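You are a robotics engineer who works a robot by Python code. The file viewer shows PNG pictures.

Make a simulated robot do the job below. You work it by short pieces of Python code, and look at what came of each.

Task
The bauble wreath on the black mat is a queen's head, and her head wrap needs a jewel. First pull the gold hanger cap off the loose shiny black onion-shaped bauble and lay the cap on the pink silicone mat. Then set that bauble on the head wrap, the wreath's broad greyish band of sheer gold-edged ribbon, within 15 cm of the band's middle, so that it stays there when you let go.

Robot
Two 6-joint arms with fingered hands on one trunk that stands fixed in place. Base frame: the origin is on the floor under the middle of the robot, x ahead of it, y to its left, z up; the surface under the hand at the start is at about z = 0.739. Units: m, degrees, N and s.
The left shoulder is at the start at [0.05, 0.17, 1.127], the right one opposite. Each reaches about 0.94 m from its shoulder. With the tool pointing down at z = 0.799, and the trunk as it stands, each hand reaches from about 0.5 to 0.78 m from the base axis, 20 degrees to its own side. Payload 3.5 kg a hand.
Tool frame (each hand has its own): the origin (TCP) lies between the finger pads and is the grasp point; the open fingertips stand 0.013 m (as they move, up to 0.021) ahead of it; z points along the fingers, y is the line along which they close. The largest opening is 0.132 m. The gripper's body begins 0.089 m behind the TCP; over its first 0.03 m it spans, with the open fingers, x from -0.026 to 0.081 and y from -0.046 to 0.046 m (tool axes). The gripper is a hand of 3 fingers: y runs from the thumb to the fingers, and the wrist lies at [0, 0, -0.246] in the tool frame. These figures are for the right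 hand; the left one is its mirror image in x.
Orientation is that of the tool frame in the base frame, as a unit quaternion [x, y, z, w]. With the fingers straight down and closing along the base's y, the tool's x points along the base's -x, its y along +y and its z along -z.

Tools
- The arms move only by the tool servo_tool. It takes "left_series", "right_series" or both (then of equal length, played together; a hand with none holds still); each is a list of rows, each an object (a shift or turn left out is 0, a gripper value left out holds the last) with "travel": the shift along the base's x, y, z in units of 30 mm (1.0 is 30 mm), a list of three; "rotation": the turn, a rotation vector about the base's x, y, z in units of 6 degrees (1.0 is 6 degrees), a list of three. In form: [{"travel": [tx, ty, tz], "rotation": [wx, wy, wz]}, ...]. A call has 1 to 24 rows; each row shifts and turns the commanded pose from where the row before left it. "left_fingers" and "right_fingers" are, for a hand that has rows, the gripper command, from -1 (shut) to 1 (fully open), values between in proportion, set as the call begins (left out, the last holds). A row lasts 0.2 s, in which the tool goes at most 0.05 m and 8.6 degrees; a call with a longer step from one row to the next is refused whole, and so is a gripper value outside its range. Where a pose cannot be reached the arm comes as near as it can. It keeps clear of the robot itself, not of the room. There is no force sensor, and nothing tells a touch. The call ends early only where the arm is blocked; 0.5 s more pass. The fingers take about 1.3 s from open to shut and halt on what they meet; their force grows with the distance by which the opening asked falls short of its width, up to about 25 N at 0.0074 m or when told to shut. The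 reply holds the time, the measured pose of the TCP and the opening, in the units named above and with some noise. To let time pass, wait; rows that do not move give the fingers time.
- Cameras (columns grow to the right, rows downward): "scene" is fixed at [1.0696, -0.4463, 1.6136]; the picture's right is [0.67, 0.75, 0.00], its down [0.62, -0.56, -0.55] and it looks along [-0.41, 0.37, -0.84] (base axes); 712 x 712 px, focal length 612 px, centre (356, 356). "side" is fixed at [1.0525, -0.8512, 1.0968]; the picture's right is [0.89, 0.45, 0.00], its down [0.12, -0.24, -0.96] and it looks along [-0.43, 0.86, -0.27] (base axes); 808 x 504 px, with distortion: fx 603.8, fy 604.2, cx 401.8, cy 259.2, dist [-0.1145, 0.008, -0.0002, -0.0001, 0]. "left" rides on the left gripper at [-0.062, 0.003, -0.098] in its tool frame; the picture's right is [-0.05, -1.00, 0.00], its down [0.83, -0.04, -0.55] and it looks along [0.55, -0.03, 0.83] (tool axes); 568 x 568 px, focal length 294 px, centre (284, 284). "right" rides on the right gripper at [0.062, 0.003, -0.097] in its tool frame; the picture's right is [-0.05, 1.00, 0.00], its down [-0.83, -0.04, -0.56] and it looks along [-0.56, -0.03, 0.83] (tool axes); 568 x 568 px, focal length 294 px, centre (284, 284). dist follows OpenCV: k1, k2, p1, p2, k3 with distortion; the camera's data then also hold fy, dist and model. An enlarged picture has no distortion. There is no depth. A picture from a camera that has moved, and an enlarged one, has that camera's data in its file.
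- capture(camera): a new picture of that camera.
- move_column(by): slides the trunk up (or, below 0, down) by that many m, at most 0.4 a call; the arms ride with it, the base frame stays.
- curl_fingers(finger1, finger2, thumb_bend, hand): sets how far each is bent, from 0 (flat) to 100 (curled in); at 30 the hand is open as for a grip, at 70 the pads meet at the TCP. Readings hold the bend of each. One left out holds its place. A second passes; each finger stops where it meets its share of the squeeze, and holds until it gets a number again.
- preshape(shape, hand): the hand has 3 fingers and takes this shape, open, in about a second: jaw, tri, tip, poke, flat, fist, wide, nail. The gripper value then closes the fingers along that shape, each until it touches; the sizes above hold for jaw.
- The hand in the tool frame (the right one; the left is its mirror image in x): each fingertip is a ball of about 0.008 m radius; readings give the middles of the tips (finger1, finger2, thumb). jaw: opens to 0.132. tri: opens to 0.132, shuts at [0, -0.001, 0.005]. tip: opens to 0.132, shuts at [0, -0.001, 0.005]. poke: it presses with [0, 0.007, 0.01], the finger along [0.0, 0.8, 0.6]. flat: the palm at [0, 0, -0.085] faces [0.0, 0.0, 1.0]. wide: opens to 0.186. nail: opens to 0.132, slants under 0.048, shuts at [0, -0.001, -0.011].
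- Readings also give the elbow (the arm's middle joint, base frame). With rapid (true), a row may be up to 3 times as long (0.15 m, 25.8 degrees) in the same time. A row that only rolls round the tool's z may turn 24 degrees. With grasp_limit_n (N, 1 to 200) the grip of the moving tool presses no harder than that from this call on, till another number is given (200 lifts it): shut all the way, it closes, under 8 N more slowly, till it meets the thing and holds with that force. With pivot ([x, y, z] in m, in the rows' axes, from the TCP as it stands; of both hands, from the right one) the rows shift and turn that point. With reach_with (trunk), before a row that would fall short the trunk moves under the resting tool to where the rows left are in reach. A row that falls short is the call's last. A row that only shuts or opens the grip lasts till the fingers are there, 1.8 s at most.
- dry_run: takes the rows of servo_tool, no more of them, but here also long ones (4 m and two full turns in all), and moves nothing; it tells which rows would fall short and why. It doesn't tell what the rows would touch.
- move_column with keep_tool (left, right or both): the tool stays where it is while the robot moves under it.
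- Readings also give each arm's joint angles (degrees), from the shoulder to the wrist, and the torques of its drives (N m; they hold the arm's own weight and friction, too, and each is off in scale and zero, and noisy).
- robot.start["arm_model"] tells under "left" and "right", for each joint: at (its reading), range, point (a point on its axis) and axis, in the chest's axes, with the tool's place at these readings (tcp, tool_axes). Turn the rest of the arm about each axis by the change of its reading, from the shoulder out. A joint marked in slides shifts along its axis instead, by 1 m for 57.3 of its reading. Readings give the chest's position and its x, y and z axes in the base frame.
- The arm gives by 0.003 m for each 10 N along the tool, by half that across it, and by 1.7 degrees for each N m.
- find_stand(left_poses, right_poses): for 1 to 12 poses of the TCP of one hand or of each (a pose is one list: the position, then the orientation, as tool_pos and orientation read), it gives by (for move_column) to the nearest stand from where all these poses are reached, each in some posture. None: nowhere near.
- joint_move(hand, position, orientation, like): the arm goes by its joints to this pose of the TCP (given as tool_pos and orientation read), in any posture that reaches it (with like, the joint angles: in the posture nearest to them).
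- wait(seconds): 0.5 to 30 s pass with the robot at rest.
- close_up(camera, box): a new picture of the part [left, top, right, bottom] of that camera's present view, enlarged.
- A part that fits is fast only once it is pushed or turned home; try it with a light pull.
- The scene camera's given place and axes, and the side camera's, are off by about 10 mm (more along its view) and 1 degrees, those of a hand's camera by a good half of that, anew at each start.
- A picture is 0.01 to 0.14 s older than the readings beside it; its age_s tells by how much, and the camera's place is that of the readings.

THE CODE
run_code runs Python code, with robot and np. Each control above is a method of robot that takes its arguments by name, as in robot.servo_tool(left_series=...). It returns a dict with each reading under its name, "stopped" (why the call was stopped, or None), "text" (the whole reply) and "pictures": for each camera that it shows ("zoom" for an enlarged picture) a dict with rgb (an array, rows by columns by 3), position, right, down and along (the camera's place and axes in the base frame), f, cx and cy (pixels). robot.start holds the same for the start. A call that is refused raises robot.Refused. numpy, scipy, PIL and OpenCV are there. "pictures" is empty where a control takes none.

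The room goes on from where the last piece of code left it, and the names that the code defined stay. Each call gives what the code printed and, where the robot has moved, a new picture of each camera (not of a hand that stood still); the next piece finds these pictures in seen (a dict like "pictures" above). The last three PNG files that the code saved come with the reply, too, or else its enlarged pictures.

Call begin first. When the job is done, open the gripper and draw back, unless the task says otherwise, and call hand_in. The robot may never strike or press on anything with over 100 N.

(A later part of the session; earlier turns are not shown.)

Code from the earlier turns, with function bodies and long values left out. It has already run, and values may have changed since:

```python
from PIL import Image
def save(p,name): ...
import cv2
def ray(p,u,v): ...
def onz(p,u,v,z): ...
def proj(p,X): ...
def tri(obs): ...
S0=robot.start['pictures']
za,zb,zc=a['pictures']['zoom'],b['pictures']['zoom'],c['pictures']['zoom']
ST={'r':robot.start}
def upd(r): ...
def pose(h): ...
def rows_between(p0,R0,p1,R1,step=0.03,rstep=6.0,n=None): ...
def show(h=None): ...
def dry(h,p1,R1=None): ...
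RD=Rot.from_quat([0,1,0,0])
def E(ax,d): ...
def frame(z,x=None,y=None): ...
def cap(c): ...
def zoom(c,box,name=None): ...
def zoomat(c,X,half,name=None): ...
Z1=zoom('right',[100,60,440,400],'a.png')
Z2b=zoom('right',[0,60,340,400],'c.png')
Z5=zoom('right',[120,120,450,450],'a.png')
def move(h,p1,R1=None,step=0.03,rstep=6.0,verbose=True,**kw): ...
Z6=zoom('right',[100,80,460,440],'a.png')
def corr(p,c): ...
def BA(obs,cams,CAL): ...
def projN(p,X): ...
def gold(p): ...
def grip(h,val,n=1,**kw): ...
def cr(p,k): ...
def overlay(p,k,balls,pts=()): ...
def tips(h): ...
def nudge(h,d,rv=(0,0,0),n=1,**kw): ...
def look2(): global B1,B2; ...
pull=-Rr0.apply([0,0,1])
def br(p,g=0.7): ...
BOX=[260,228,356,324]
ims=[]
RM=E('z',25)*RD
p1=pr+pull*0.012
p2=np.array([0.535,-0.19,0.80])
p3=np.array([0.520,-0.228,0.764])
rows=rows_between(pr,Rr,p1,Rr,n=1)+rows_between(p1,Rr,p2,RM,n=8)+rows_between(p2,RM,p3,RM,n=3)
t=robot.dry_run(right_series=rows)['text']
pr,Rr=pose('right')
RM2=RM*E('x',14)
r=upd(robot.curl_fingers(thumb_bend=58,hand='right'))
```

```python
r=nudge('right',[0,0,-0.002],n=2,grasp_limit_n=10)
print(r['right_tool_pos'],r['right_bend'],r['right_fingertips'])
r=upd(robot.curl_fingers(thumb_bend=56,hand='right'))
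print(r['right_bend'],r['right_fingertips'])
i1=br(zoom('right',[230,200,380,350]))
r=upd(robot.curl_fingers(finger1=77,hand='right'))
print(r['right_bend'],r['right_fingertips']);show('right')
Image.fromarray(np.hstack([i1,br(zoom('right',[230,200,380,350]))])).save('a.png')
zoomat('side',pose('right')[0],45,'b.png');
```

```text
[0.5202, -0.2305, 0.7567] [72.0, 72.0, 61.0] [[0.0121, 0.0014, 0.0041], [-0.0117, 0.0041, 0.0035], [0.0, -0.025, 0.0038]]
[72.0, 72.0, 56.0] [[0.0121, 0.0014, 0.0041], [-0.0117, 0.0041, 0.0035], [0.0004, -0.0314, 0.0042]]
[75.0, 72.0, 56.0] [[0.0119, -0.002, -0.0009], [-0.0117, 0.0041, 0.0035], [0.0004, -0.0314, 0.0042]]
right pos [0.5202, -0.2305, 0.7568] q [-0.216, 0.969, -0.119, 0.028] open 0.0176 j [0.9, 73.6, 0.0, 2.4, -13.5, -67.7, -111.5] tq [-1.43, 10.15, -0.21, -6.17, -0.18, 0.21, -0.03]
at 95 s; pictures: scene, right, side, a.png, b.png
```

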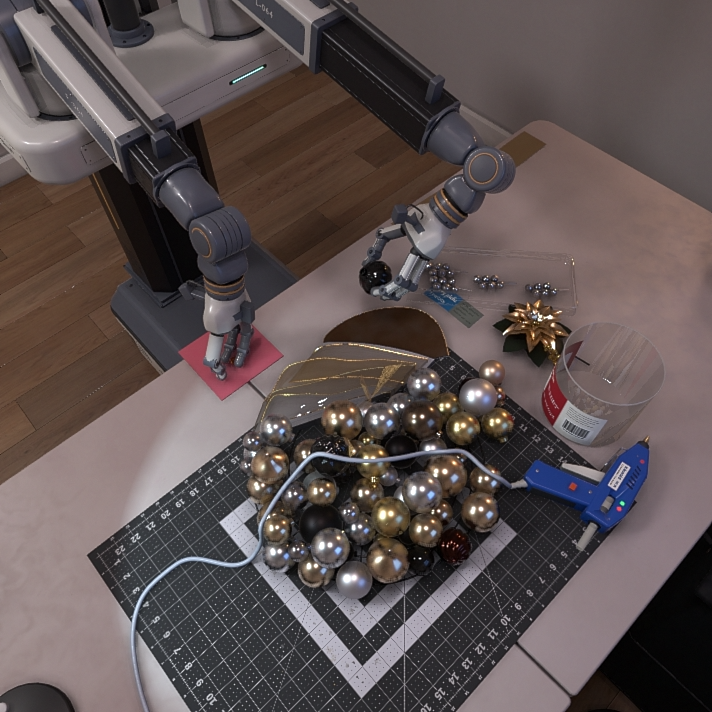

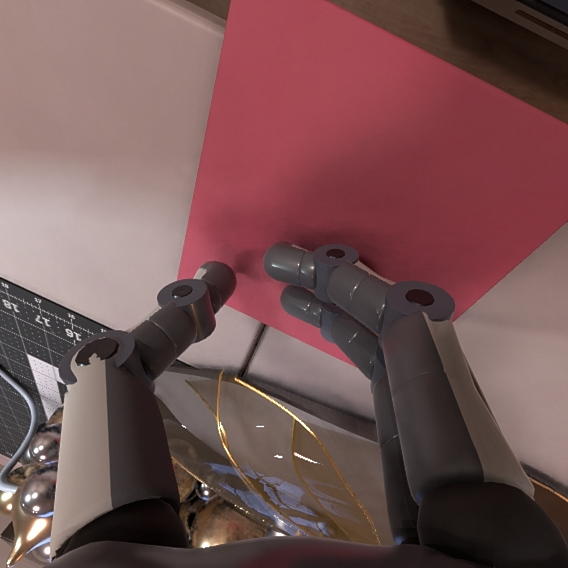

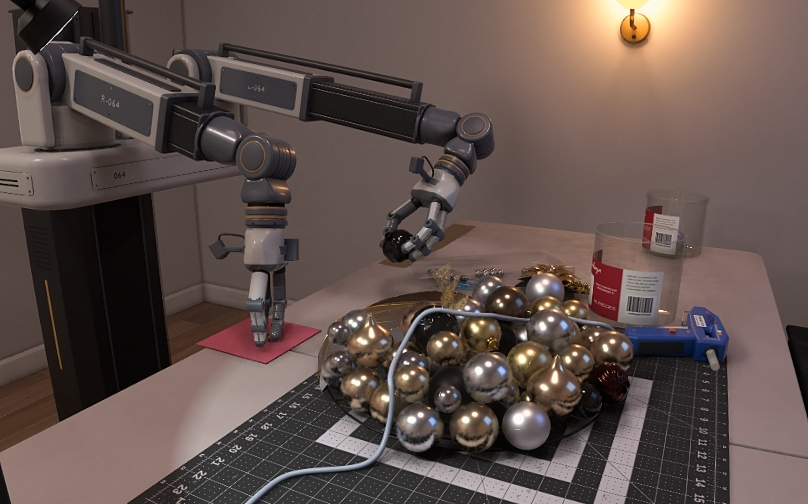

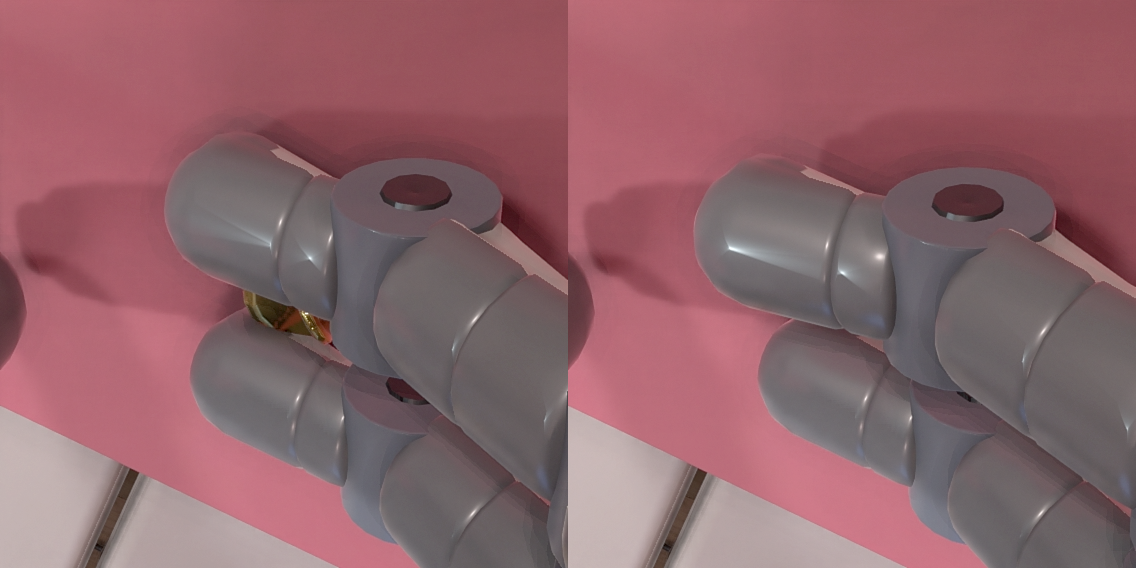

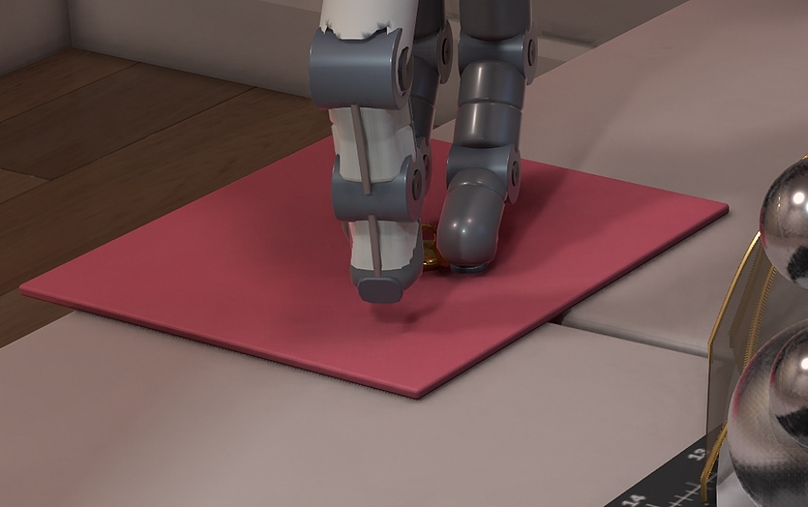

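```python
nudge('right',[0.001,-0.003,0.015],n=4)
move('right',[0.51,-0.235,0.83],RD,step=0.015)
grip('right',0.5,grasp_limit_n=15)
show('right')
K1=zoomat('right',[0.515,-0.22,0.745],90,'a.png');K2=zoomat('side',[0.515,-0.22,0.745],60,'b.png');K3=zoomat('scene',[0.515,-0.22,0.745],60,'c.png')
```

```text
right at [ 0.5109 -0.2355  0.8308] err [-0.0009  0.0005 -0.0008] rot err 0.28
right pos [0.5109, -0.235, 0.8306] q [0.0, 1.0, -0.001, -0.002] open 0.0982 j [8.0, 83.9, 0.0, 2.7, -0.1, -84.1, -97.9] tq [-1.19, 10.49, -0.27, -1.52, 0.06, 0.07, 0.0]
at 99 s; pictures: scene, right, side, a.png, b.png, c.png
```

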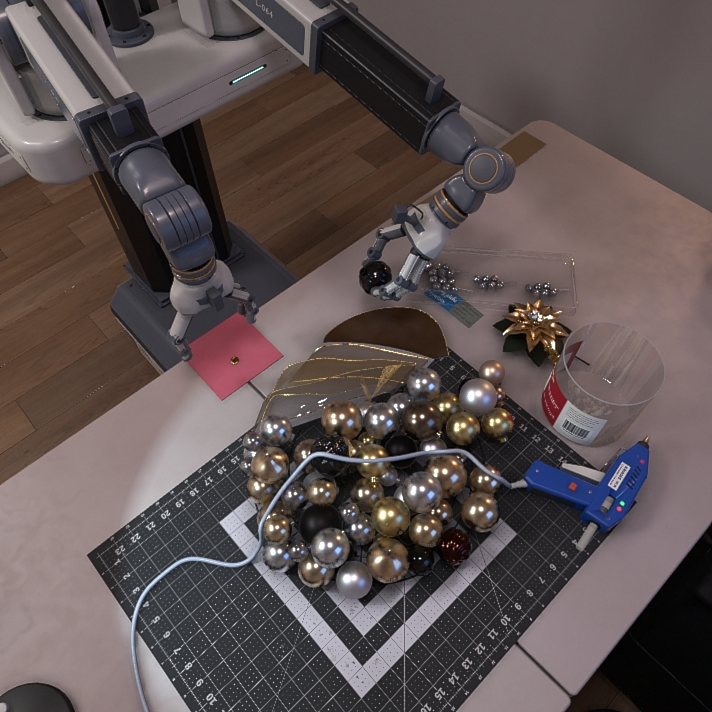

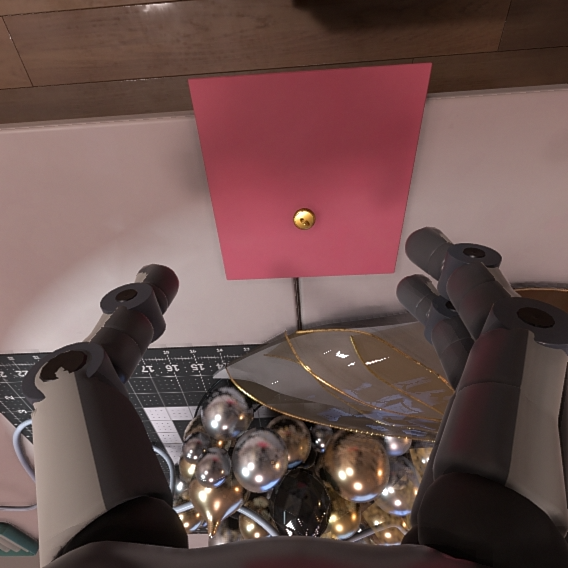

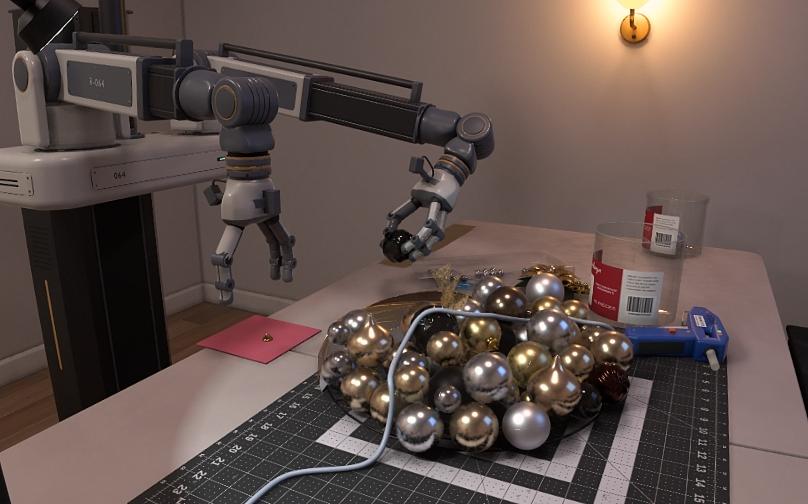

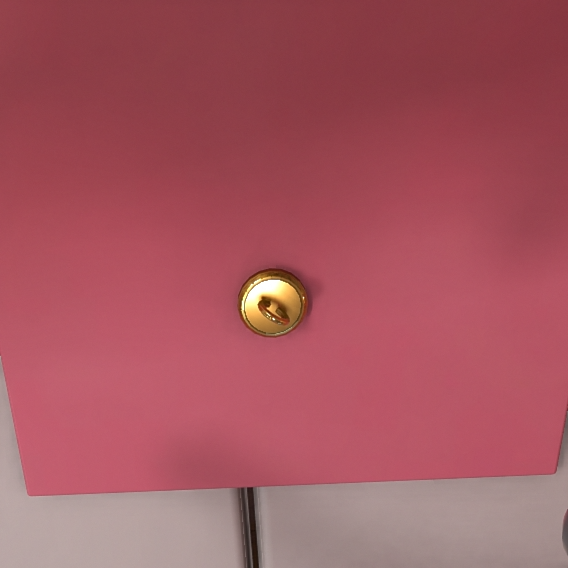

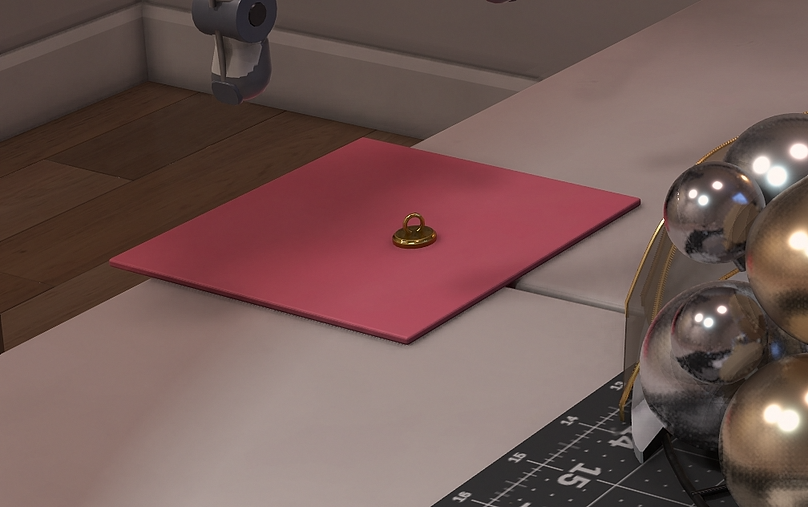

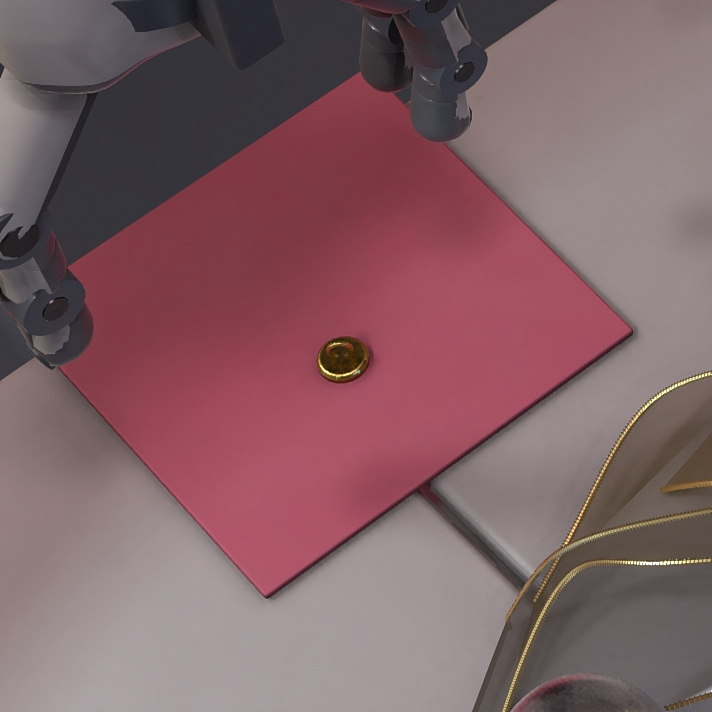

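```python
print('cap top',tri([(cr(K1,'r'),272,305),(cr(K3,'s'),343,355)]))
WB={}
for n,o,rad in [('G',[(Z1,'r',236,398),(zb,'s',303,415),(Z5,'r',210,369)],51),('S1',[(Z1,'r',60,352),(zb,'s',107,443),(Z5,'r',207,244)],45),('S2',[(Z1,'r',311,372),(Z6,'r',502,221),(zb,'s',380,390)],32),('B1',[(Z1,'r',142,383),(Z5,'r',152,265),(zb,'s',205,520)],38),('S3',[(Z1,'r',448,457),(zb,'s',546,309),(Z2b,'r',343,477)],42)]:
    X,e=tri([(cr(p,k),u,v) for p,k,u,v in o]);q=cr(Z1,'r');WB[n]=(X,rad/q['f']*((X-q['position'])@q['along']));print(n,WB[n],e)
Rv=E('z',50)*E('y',-40)*RD
dry('right',[0.60,-0.30,0.785],Rv)
```

```text
cap top (array([ 0.5163, -0.2233,  0.7416]), [0.0005, 0.0005])
G (array([ 0.7463, -0.1817,  0.7941]), np.float64(0.03130824432208253)) [0.0004, 0.0007, 0.0006]
S1 (array([ 0.6987, -0.2683,  0.8099]), np.float64(0.024279847741342342)) [0.0008, 0.0009, 0.001]
S2 (array([ 0.7501, -0.1355,  0.7675]), np.float64(0.02109628078589844)) [0.0023, 0.0023, 0.0032]
B1 (array([ 0.749 , -0.2494,  0.7706]), np.float64(0.02514970888853976)) [0.0018, 0.0026, 0.0015]
S3 (array([ 0.7904, -0.0514,  0.8063]), np.float64(0.026612158413742343)) [0.0005, 0.0004, 0.0005]
right hand would fall short: row 8 (row 8: joint 6 at its end (1 is at the shoulder); short by 0.014 m and 8.0 degrees; another posture of the arm reaches the last pose; with reach_with the robot looks for a place from which the rows are in reach)
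right fingertips at the last pose, as now bent (base frame): [[0.551, -0.268, 0.774], [0.563, -0.254, 0.789], [0.645, -0.335, 0.782]]
at 99 s; pictures: scene, side
```

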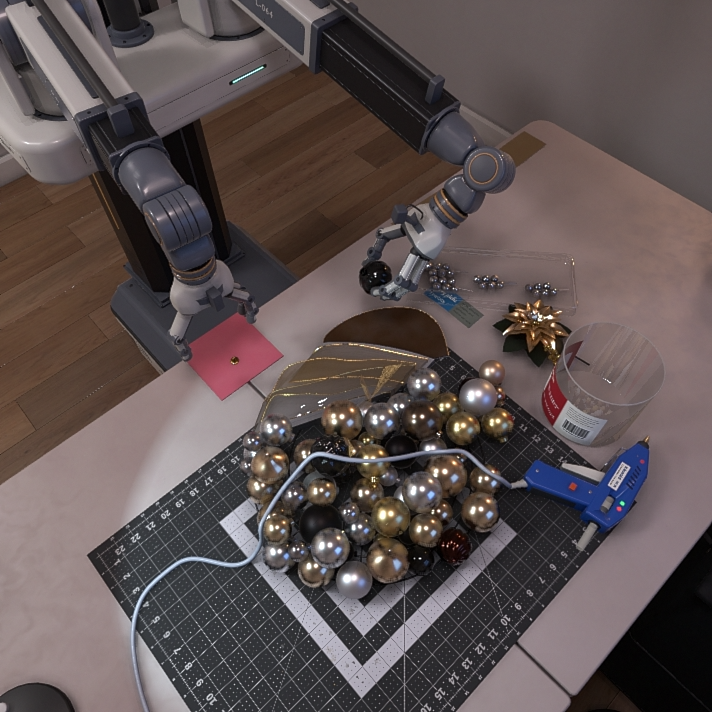

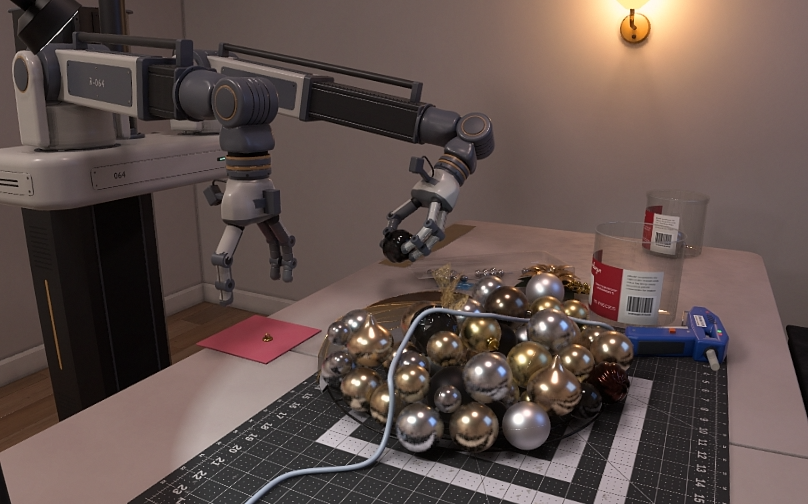

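```python
grip('right',1.0)
Rv=E('z',38)*E('y',-40)*RD
t=dry('right',[0.585,-0.26,0.80],Rv)
if 'every row' in t['text']:
    move('right',[0.585,-0.26,0.80],Rv,step=0.015)
    show('right')
    O1=zoom('right',[150,180,430,460]);Image.fromarray(br(O1)).save('a.png')
```

```text
every row is in reach
right fingertips at the last pose, as now bent (base frame): [[0.534, -0.205, 0.789], [0.549, -0.194, 0.804], [0.632, -0.317, 0.798]]
right at [ 0.5848 -0.2603  0.798 ] err [0.0002 0.0003 0.002 ] rot err 0.14
right pos [0.5848, -0.2603, 0.798] q [-0.305, 0.889, 0.111, 0.324] open 0.132 j [24.7, 72.8, 0.0, 2.8, 41.7, -59.2, -170.2] tq [-1.37, 10.49, -0.14, -6.75, 0.5, 0.31, 0.05]
at 103 s; pictures: scene, right, side, a.png
```

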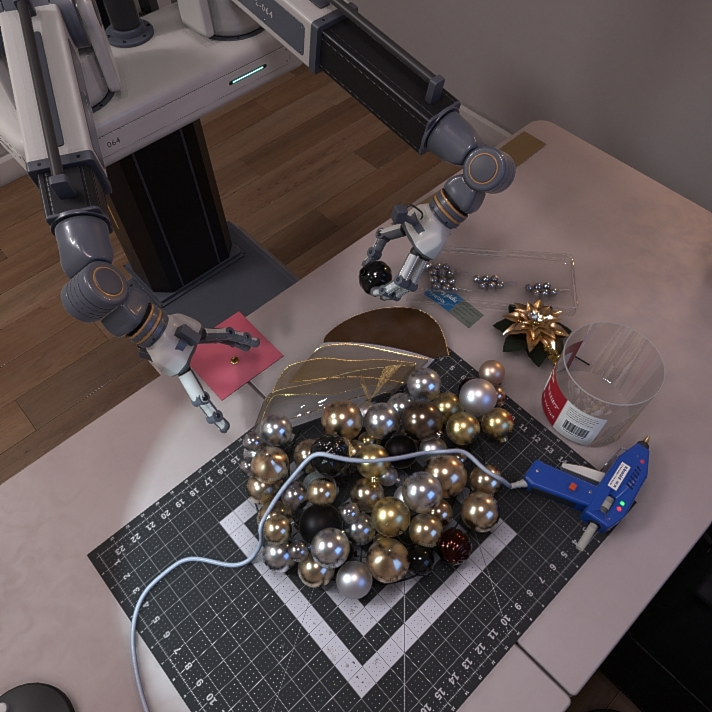

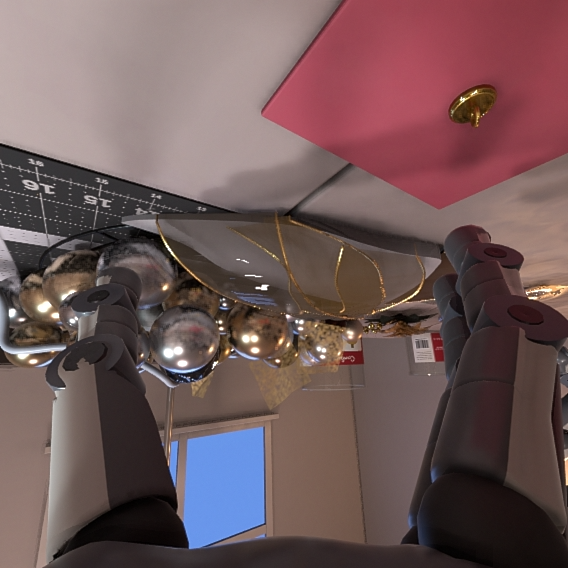

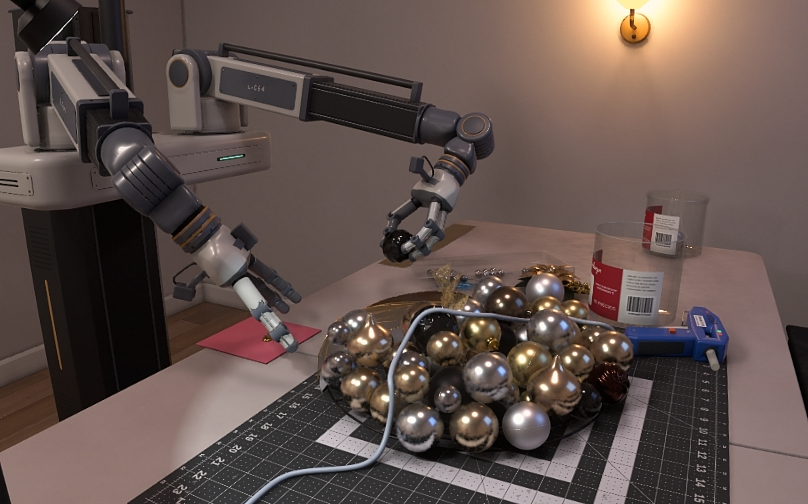

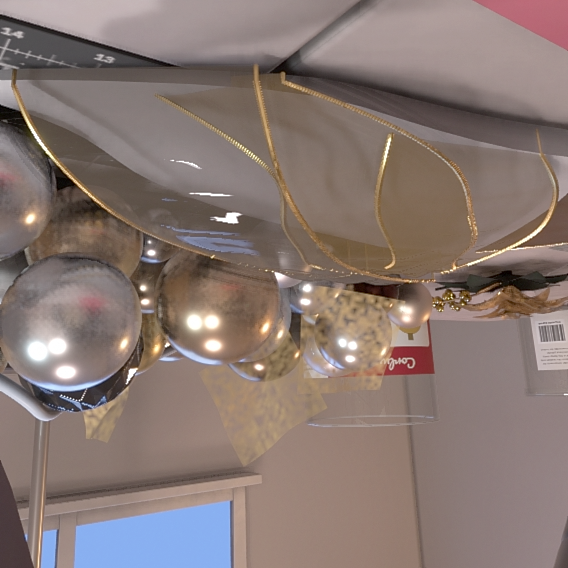

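```python
def Rplace(yaw,el=29):
    a=np.array([np.cos(np.radians(el))*np.cos(np.radians(yaw)),np.cos(np.radians(el))*np.sin(np.radians(yaw)),np.sin(np.radians(el))])
    return frame(np.array([0,0,-1.])-a*(a@[0,0,-1.]),x=a)
RP=Rplace(-26)
cL=np.array([0.001,0.0,0.0035])
def ctrL():
    p,R=pose('left');return p+R.apply(cL)
move('left',[0.65,-0.05,0.88],RP,step=0.02,rstep=5)
move('left',np.array([0.678,-0.14,0.835])-RP.apply(cL),RP,step=0.015)
show('left')
def probe(zmin,step=0.0015,thr=1.6,verbose=True):
    log=[]
    while ctrL()[2]>zmin:
        r=nudge('left',[0,0,-step]);tq=np.array(r['left_joint torques']);log.append((ctrL()[2],tq[1],tq[3],tq[5]))
        if verbose: print(ctrL(),tq)
        if len(log)>3:
            base=np.median(np.array(log[max(1,len(log)-7):-1]),0)
            if base[1]-tq[1]>thr or base[3]-tq[5]>0.3: print('touch',ctrL(),base,log[-1]);return True
    return False
nudge('left',[0,0,-0.008],n=2)
probe(0.795)
Image.fromarray(br(zoomat('right',ctrL(),90))[::-1,::-1]).save('a.png')
```

```text
left at [ 0.6526 -0.05    0.8806] err [-0.0026  0.     -0.0006] rot err 0.28
left at [ 0.6767 -0.137   0.8372] err [-0.001  -0.0019  0.0004] rot err 0.27
left pos [0.6767, -0.137, 0.8372] q [0.944, -0.219, 0.242, 0.056] open 0.0499 j [-26.2, 82.8, 0.0, 9.3, -0.1, -53.9, -90.0] tq [0.14, 17.91, 0.52, -4.1, 0.04, 0.41, 0.03]
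[ 0.678  -0.1389  0.8254] [ 0.13 17.06 -0.02 -4.56  0.08  0.45  0.01]
[ 0.6782 -0.1383  0.8244] [ 0.02 17.16 -0.08 -4.64 -0.05  0.43  0.06]
[ 0.6781 -0.138   0.824 ] [ 0.17 16.67  0.   -4.45  0.01  0.44 -0.01]
[ 0.6773 -0.1386  0.8215] [-0.69 17.59  0.33 -4.94 -0.03  0.43  0.1 ]
[ 0.6761 -0.1385  0.8192] [-0.13 16.86  0.52 -3.75  0.02  0.41  0.08]
[ 0.6772 -0.1388  0.8187] [-0.01 16.87  0.26 -5.04  0.02  0.42  0.  ]
[ 0.6784 -0.1389  0.8161] [-0.2  16.92  0.05 -4.02 -0.08  0.4   0.06]
[ 0.6777 -0.1388  0.8159] [ 0.3  14.63  0.28 -4.27 -0.02  0.16  0.  ]
touch [ 0.6777 -0.1388  0.8159] [ 0.8204 16.895  -4.545   0.425 ] (np.float64(0.8159198025428511), np.float64(14.63), np.float64(-4.27), np.float64(0.16))
at 115 s; pictures: scene, left, side, a.png
```

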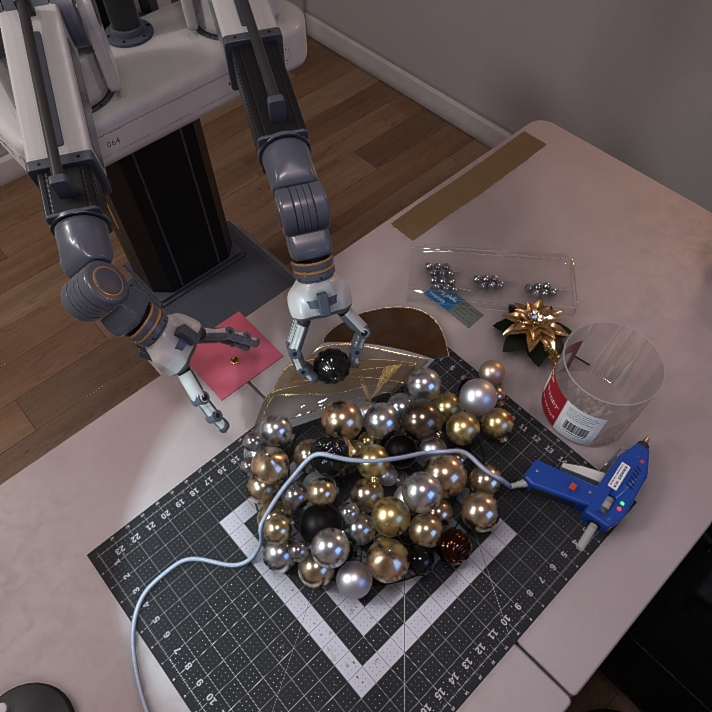

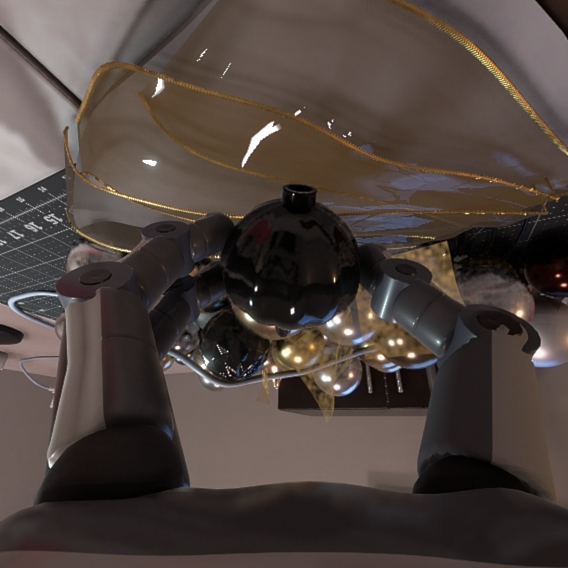

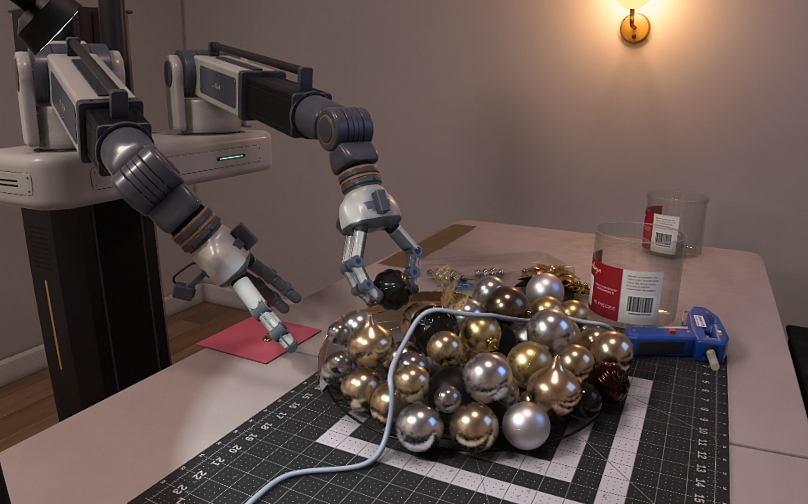

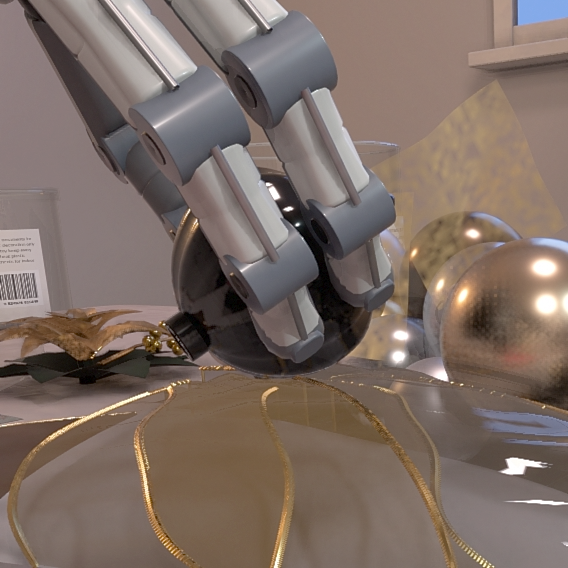

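```python
eA=np.array([np.cos(np.radians(-26)),np.sin(np.radians(-26)),0]);eB=np.array([-eA[1],eA[0],0]);M0=np.array([0.678,-0.139,0])
HM=[(0,0,ctrL())]
def touch_at(a_,b_,zstart=0.8195,zmin=0.803):
    c=ctrL()
    nudge('left',[0,0,max(0.004,zstart+0.002-c[2])],n=2)
    c=ctrL();t=M0+eA*a_+eB*b_
    nudge('left',[t[0]-c[0],t[1]-c[1],0],n=2)
    nudge('left',[0,0,zstart-ctrL()[2]])
    prev=ST['r']['left_joint torques'][5]; base=0.42
    while ctrL()[2]>zmin:
        r=nudge('left',[0,0,-0.001]);tq=r['left_joint torques']
        if tq[5]<base-0.13:
            c=ctrL();HM.append((a_,b_,c));print(a_,b_,'touch',c,round((c-M0)@eA,4),round((c-M0)@eB,4),tq);return c
    print(a_,b_,'none',ctrL())
for a_,b_ in [(0.01,0),(0.02,0),(-0.01,0),(-0.02,0),(0,-0.02),(0,-0.04),(0,0.02)]:
    touch_at(a_,b_)
nudge('left',[0,0,0.008],n=2);
```

```text
0.01 0 touch [ 0.6874 -0.1449  0.8182] 0.0111 -0.0012 [0.31, 14.59, 0.03, -4.2, -0.07, 0.22, -0.05]
0.02 0 touch [ 0.6951 -0.1489  0.816 ] 0.0197 -0.0014 [0.53, 14.46, 0.52, -4.58, 0.02, 0.18, 0.02]
-0.01 0 none [ 0.672  -0.1334  0.8014]
-0.02 0 none [ 0.66   -0.1305  0.8027]
0 -0.02 touch [ 0.6689 -0.1553  0.8034] -0.001 -0.0187 [-0.28, 16.05, 0.19, -5.79, 0.21, 0.04, -0.06]
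0 -0.04 none [ 0.6608 -0.176   0.8027]
0 0.02 none [ 0.6867 -0.1207  0.8029]
at 177 s; pictures: scene, left, side
```

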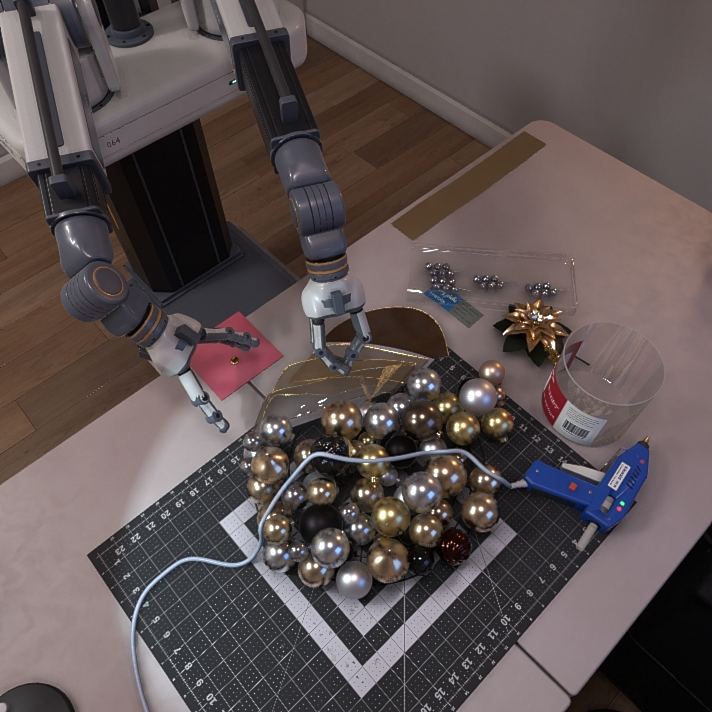

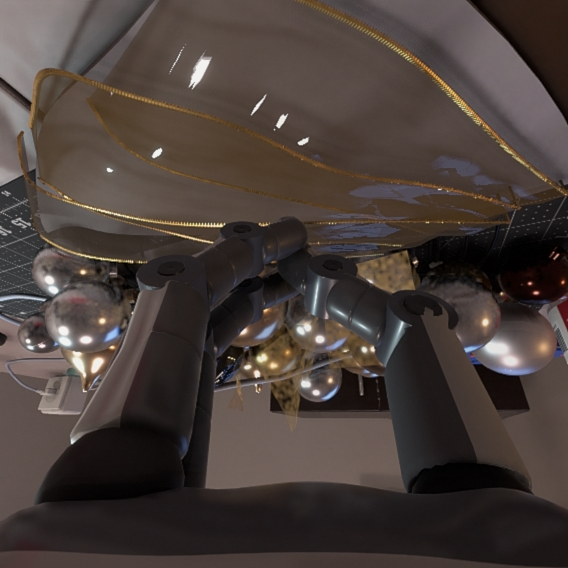

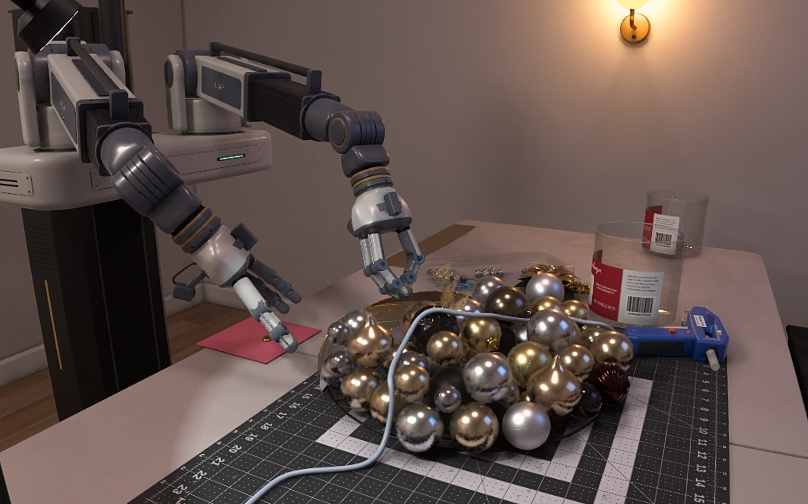

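```python
print(ST['r']['text'])
Sn=cap('scene');Dn=cap('side')
def diffimg(a_,b_):
    return np.clip(np.abs(cv2.GaussianBlur(a_['rgb'].astype(np.float32),(0,0),1)-cv2.GaussianBlur(b_['rgb'].astype(np.float32),(0,0),1))*4,0,255).astype(np.uint8)
Image.fromarray(np.hstack([br(Sn,0.6),diffimg(Sn,S0['scene'])])).save('a.png')
Image.fromarray(np.vstack([br(Dn,0.6),diffimg(Dn,S0['side'])])).save('b.png')
Image.fromarray(np.hstack([br(cap('right'))[::-1,::-1],br(cap('left'))[::-1,::-1]])).save('c.png')
```

```text
time_s: 176.7
left_tool_pos: [0.6835, -0.1184, 0.8132]
left_orientation: [0.944, -0.216, 0.242, 0.056]
left_opening: 0.0
left_shape: jaw
left_bend: [72.0, 72.0, 70.0]
left_fingertips: [[-0.0114, 0.0025, 0.0038], [0.0116, 0.0027, 0.0039], [0.0009, -0.0015, 0.0024]]
left_joint angles: [-24.2, 80.5, 0.0, 9.4, 1.1, -51.6, -92.0]
left_joint torques: [0.26, 17.81, -0.02, -4.57, 0.0, 0.32, 0.01]
left_elbow: [0.4841, -0.0266, 1.0488]
right_tool_pos: [0.5846, -0.2605, 0.7977]
right_orientation: [-0.304, 0.889, 0.11, 0.325]
right_opening: 0.132
right_shape: jaw
right_bend: [30.0, 30.0, 29.0]
right_fingertips: [[0.0121, 0.0738, 0.0044], [-0.012, 0.0737, 0.0064], [-0.0001, -0.0742, 0.0037]]
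right_joint angles: [24.6, 72.8, 0.0, 2.8, 41.6, -59.1, -170.1]
right_joint torques: [-1.51, 10.18, -0.01, -7.02, 0.62, 0.2, -0.02]
right_elbow: [0.3715, -0.3177, 1.017]
left joints allow a turn about the tool's z of: [80.0, -260.0]
trunk travel left (down, up): [-0.612, 0.098]
chest position: [0.0004, -0.0003, 1.1278]
chest axes: [[1.0, 0.0, -0.0009], [0.0, 1.0, 0.0005], [0.0009, -0.0005, 1.0]]
at 177 s; pictures: a.png, b.png, c.png
```

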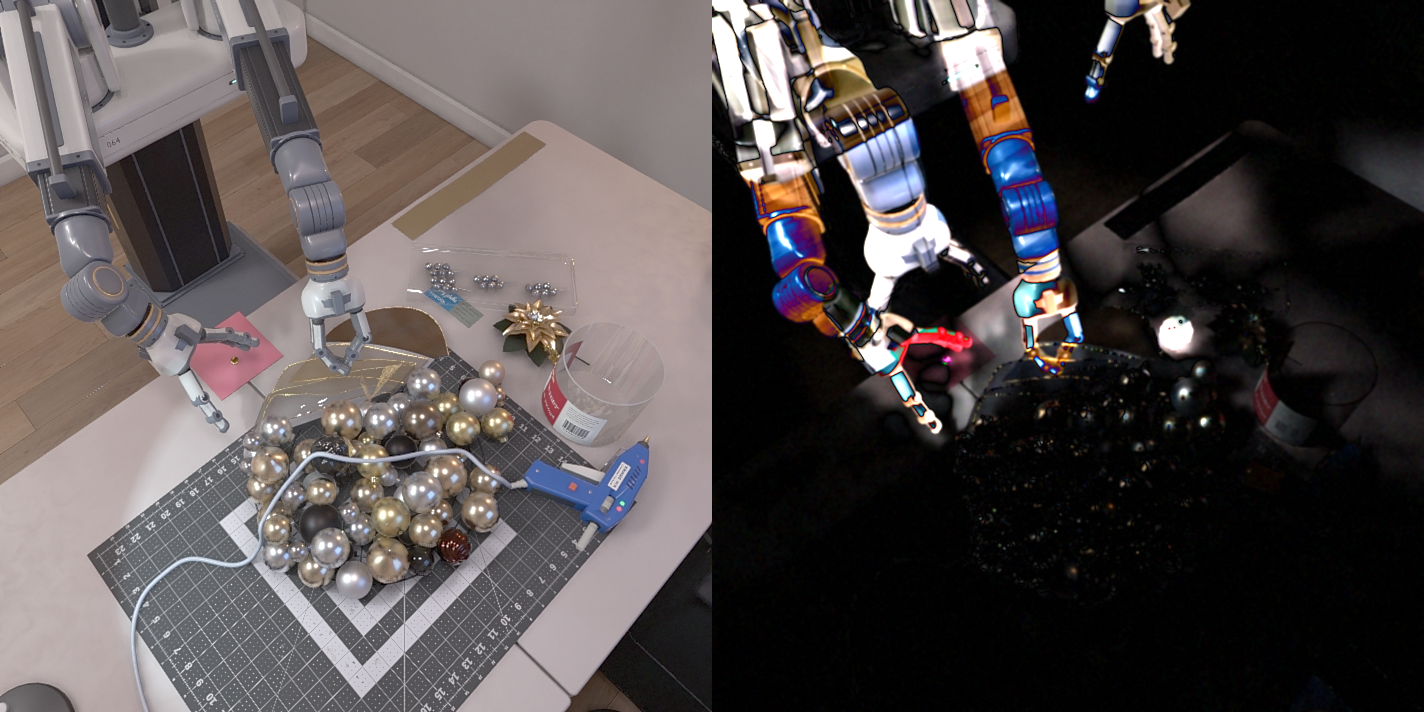

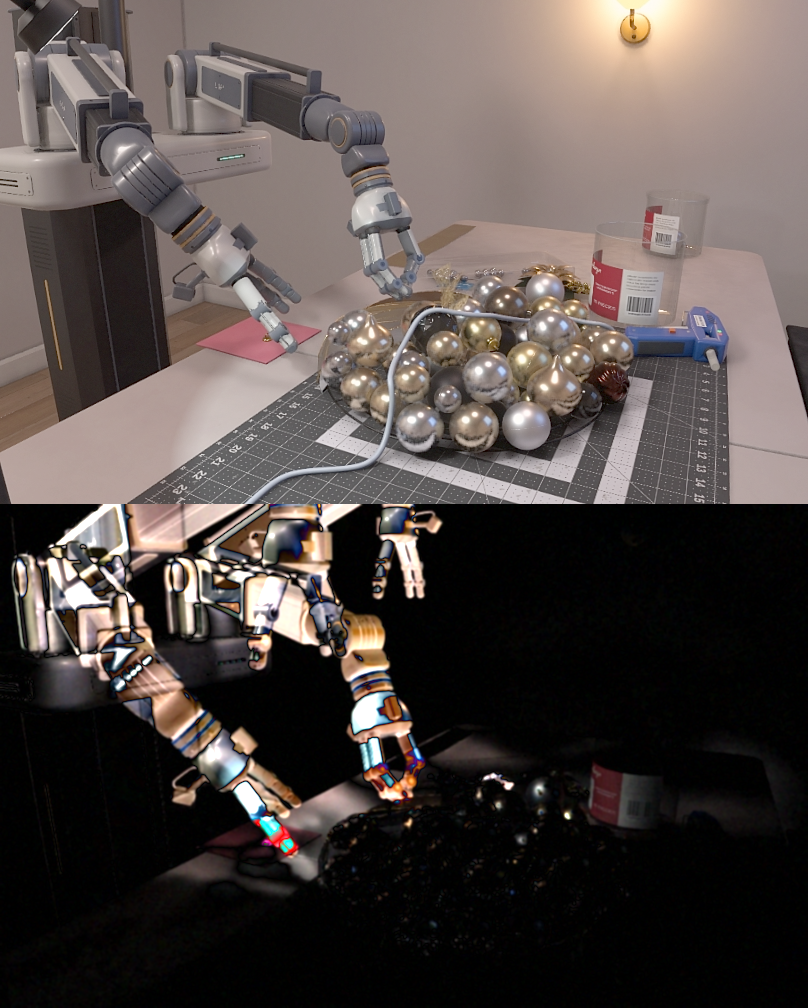

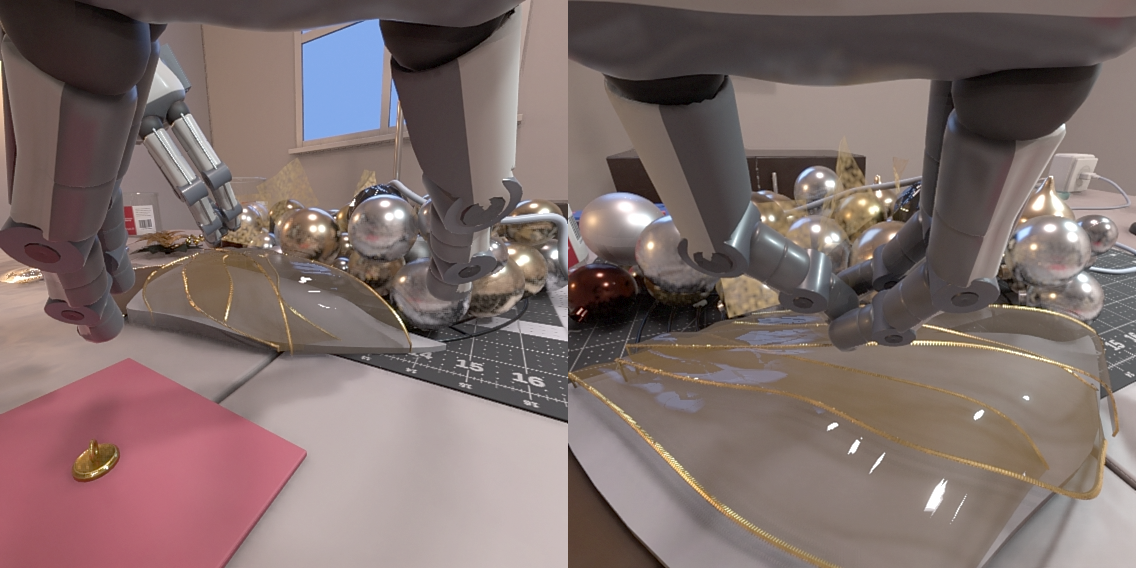

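```python
p,R=pose('left');move('left',p+[-0.01,0.01,0.08],R,step=0.02)
p,R=pose('right');move('right',p+[-0.02,0,0.10],E('z',20)*E('y',-15)*RD,step=0.02)
grip('left',1.0)
move('left',[0.60,0.12,0.95],E('z',-100)*RD,rstep=8)
move('left',[0.50,0.20,0.92],RD,rstep=8)
move('right',[0.52,-0.25,0.93],E('z',-80)*RD,rstep=8)
move('right',[0.49,-0.25,0.92],E('z',-180)*RD,rstep=8)
FL=cap('left');FR=cap('right')
Image.fromarray(np.hstack([br(FL,0.55),br(FR,0.55)])).save('a.png')
show()
```

```text
left at [ 0.6749 -0.11    0.8958] err [-0.0014  0.0016 -0.0026] rot err 0.0
right at [ 0.5651 -0.2607  0.9006] err [-0.0005  0.0002 -0.0029] rot err 0.17
left at [0.6005 0.1212 0.9499] err [-0.0005 -0.0012  0.0001] rot err 0.23
left at [0.5008 0.199  0.9177] err [-0.0008  0.001   0.0023] rot err 0.26
right at [ 0.52   -0.2475  0.929 ] err [ 0.     -0.0025  0.001 ] rot err 0.29
right at [ 0.4892 -0.2516  0.9206] err [ 0.0008  0.0016 -0.0006] rot err 0.34
left pos [0.4993, 0.1991, 0.9186] q [0.002, 1.0, -0.003, -0.001] open 0.1317 j [3.9, 94.9, 0.0, 1.9, 0.2, -94.9, 85.9] tq [-0.1, 12.95, 0.52, 3.48, -0.05, 0.11, 0.02]
right pos [0.4892, -0.2516, 0.9206] q [1.0, 0.002, -0.001, 0.002] open 0.132 j [10.4, 95.2, 0.0, 1.6, -0.2, -95.2, 79.5] tq [-1.77, 9.59, 0.06, 3.0, 0.02, 0.14, -0.03]
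at 193 s; pictures: scene, right, left, side, a.png
```

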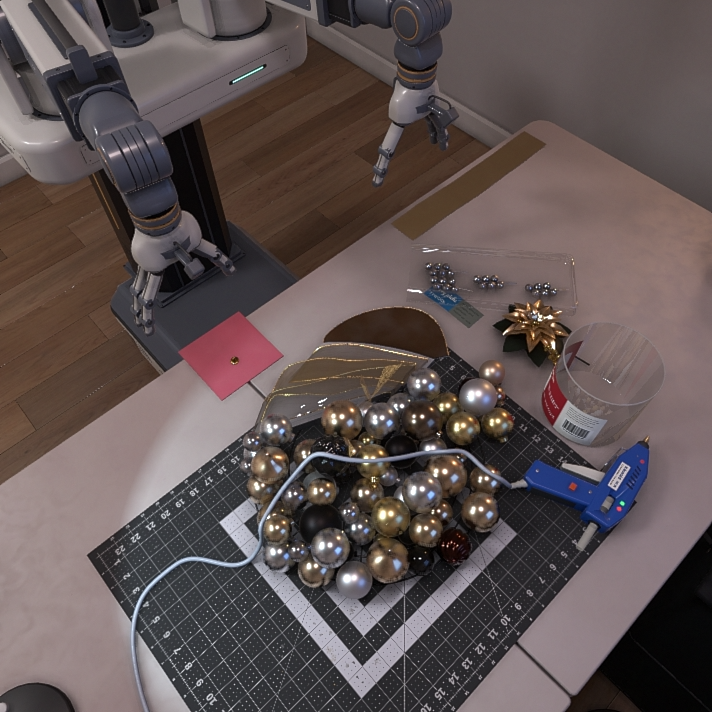

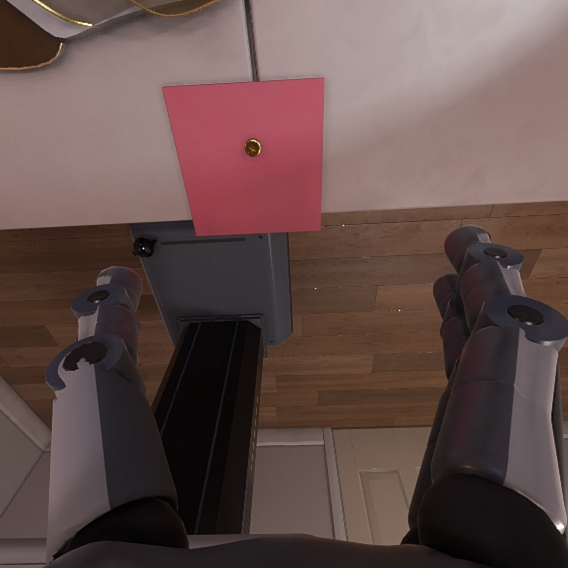

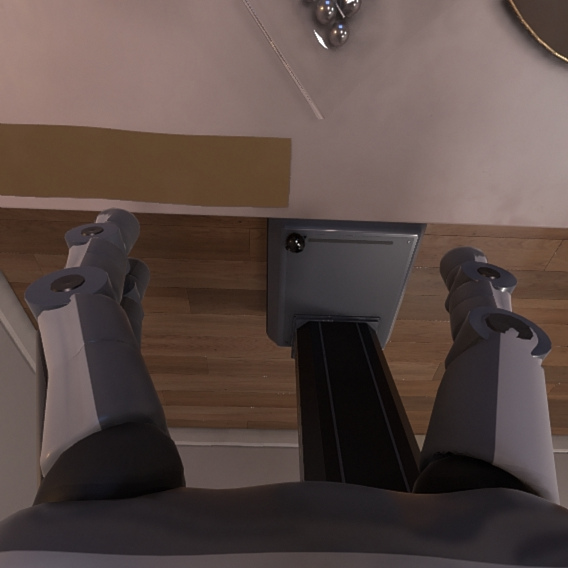

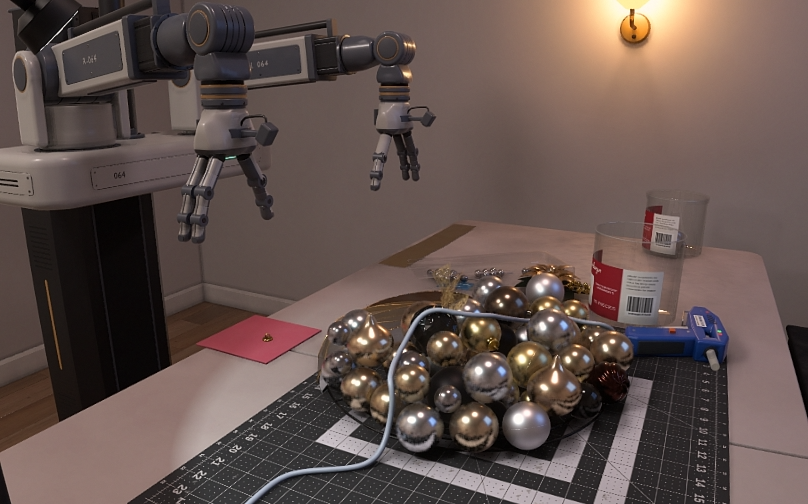

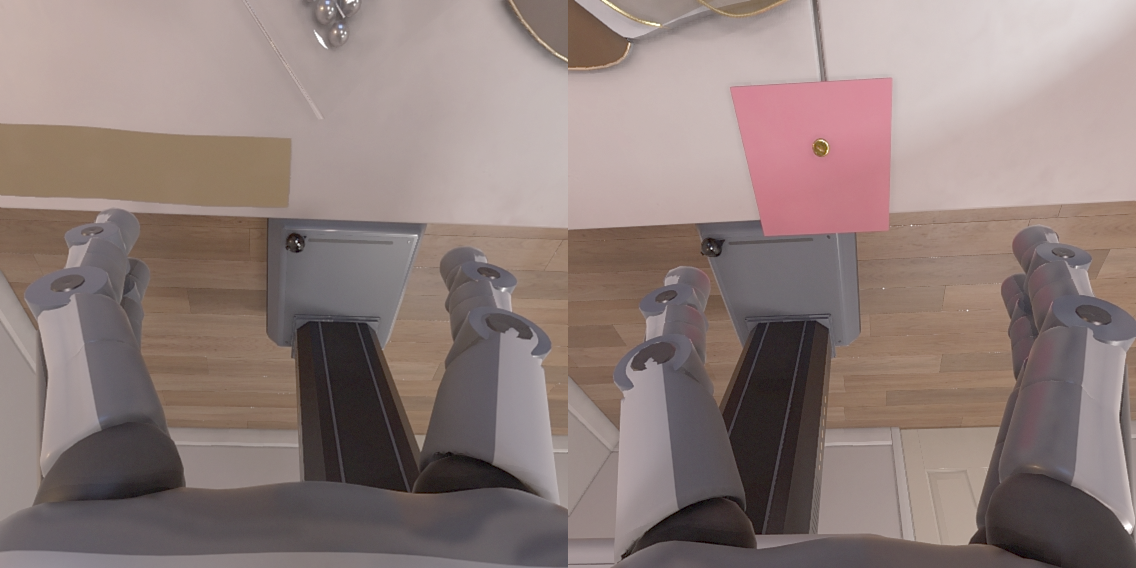

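```python
G1=zoom('left',[248,195,344,291]);G2=zoom('right',[97,199,193,295])
Image.fromarray(np.hstack([br(G1,0.6),br(G2,0.6)])).save('a.png')
B,e=tri([(cr(FL,'l'),296,243),(cr(FR,'r'),145,247)]);print(B,e)
print('col L',tri([(cr(FL,'l'),297,318),(cr(FR,'r'),178,319)]),'col R',tri([(cr(FL,'l'),378,319),(cr(FR,'r'),262,317)]))
for z in [0.739]:
    print('table edge',[onz(cr(FL,'l'),*s,z) for s in [(0,208),(268,217),(560,227)]],[onz(cr(FR,'r'),*s,z) for s in [(0,228),(560,202)]])
print('base front (start pic)',[onz(cr(S0['left'],'l'),*s,B[2]-0.028) for s in [(275,200),(395,203),(275,315)]])
print('room', [onz(cr(FL,'l'),*s,0) for s in [(0,285),(40,345),(200,428)]], [onz(cr(S0['scene'],'s'),*s,0) for s in [(310,25),(490,145)]])
print('table corner',onz(cr(S0['scene'],'s'),540,119,0.739),onz(cr(S0['scene'],'s'),0,487,0.739))
```

```text
[0.2037 0.1573 0.2892] [0.0004, 0.0004]
col L (array([-0.0667,  0.136 ,  0.2883]), [0.0006, 0.0006]) col R (array([-0.0826, -0.1409,  0.2694]), [0.0048, 0.0048])
table edge [array([0.4503, 0.484 , 0.739 ]), array([0.4524, 0.2176, 0.739 ]), array([ 0.4545, -0.0842,  0.739 ])] [array([0.4534, 0.048 , 0.739 ]), array([ 0.4487, -0.5188,  0.739 ])]
base front (start pic) [array([0.2705, 0.2059, 0.2612]), array([ 0.2795, -0.1835,  0.2612]), array([-0.2128,  0.1913,  0.2612])]
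room [array([-0.1865,  1.3724,  0.    ]), array([-0.5421,  1.3544,  0.    ]), array([-1.2497,  0.6578,  0.    ])] [array([-1.2778,  1.386 ,  0.    ]), array([-0.094 ,  1.3438,  0.    ])]
table corner [0.4571 0.6788 0.739 ] [ 0.4596 -0.6184  0.739 ]
at 193 s; pictures: a.png
```

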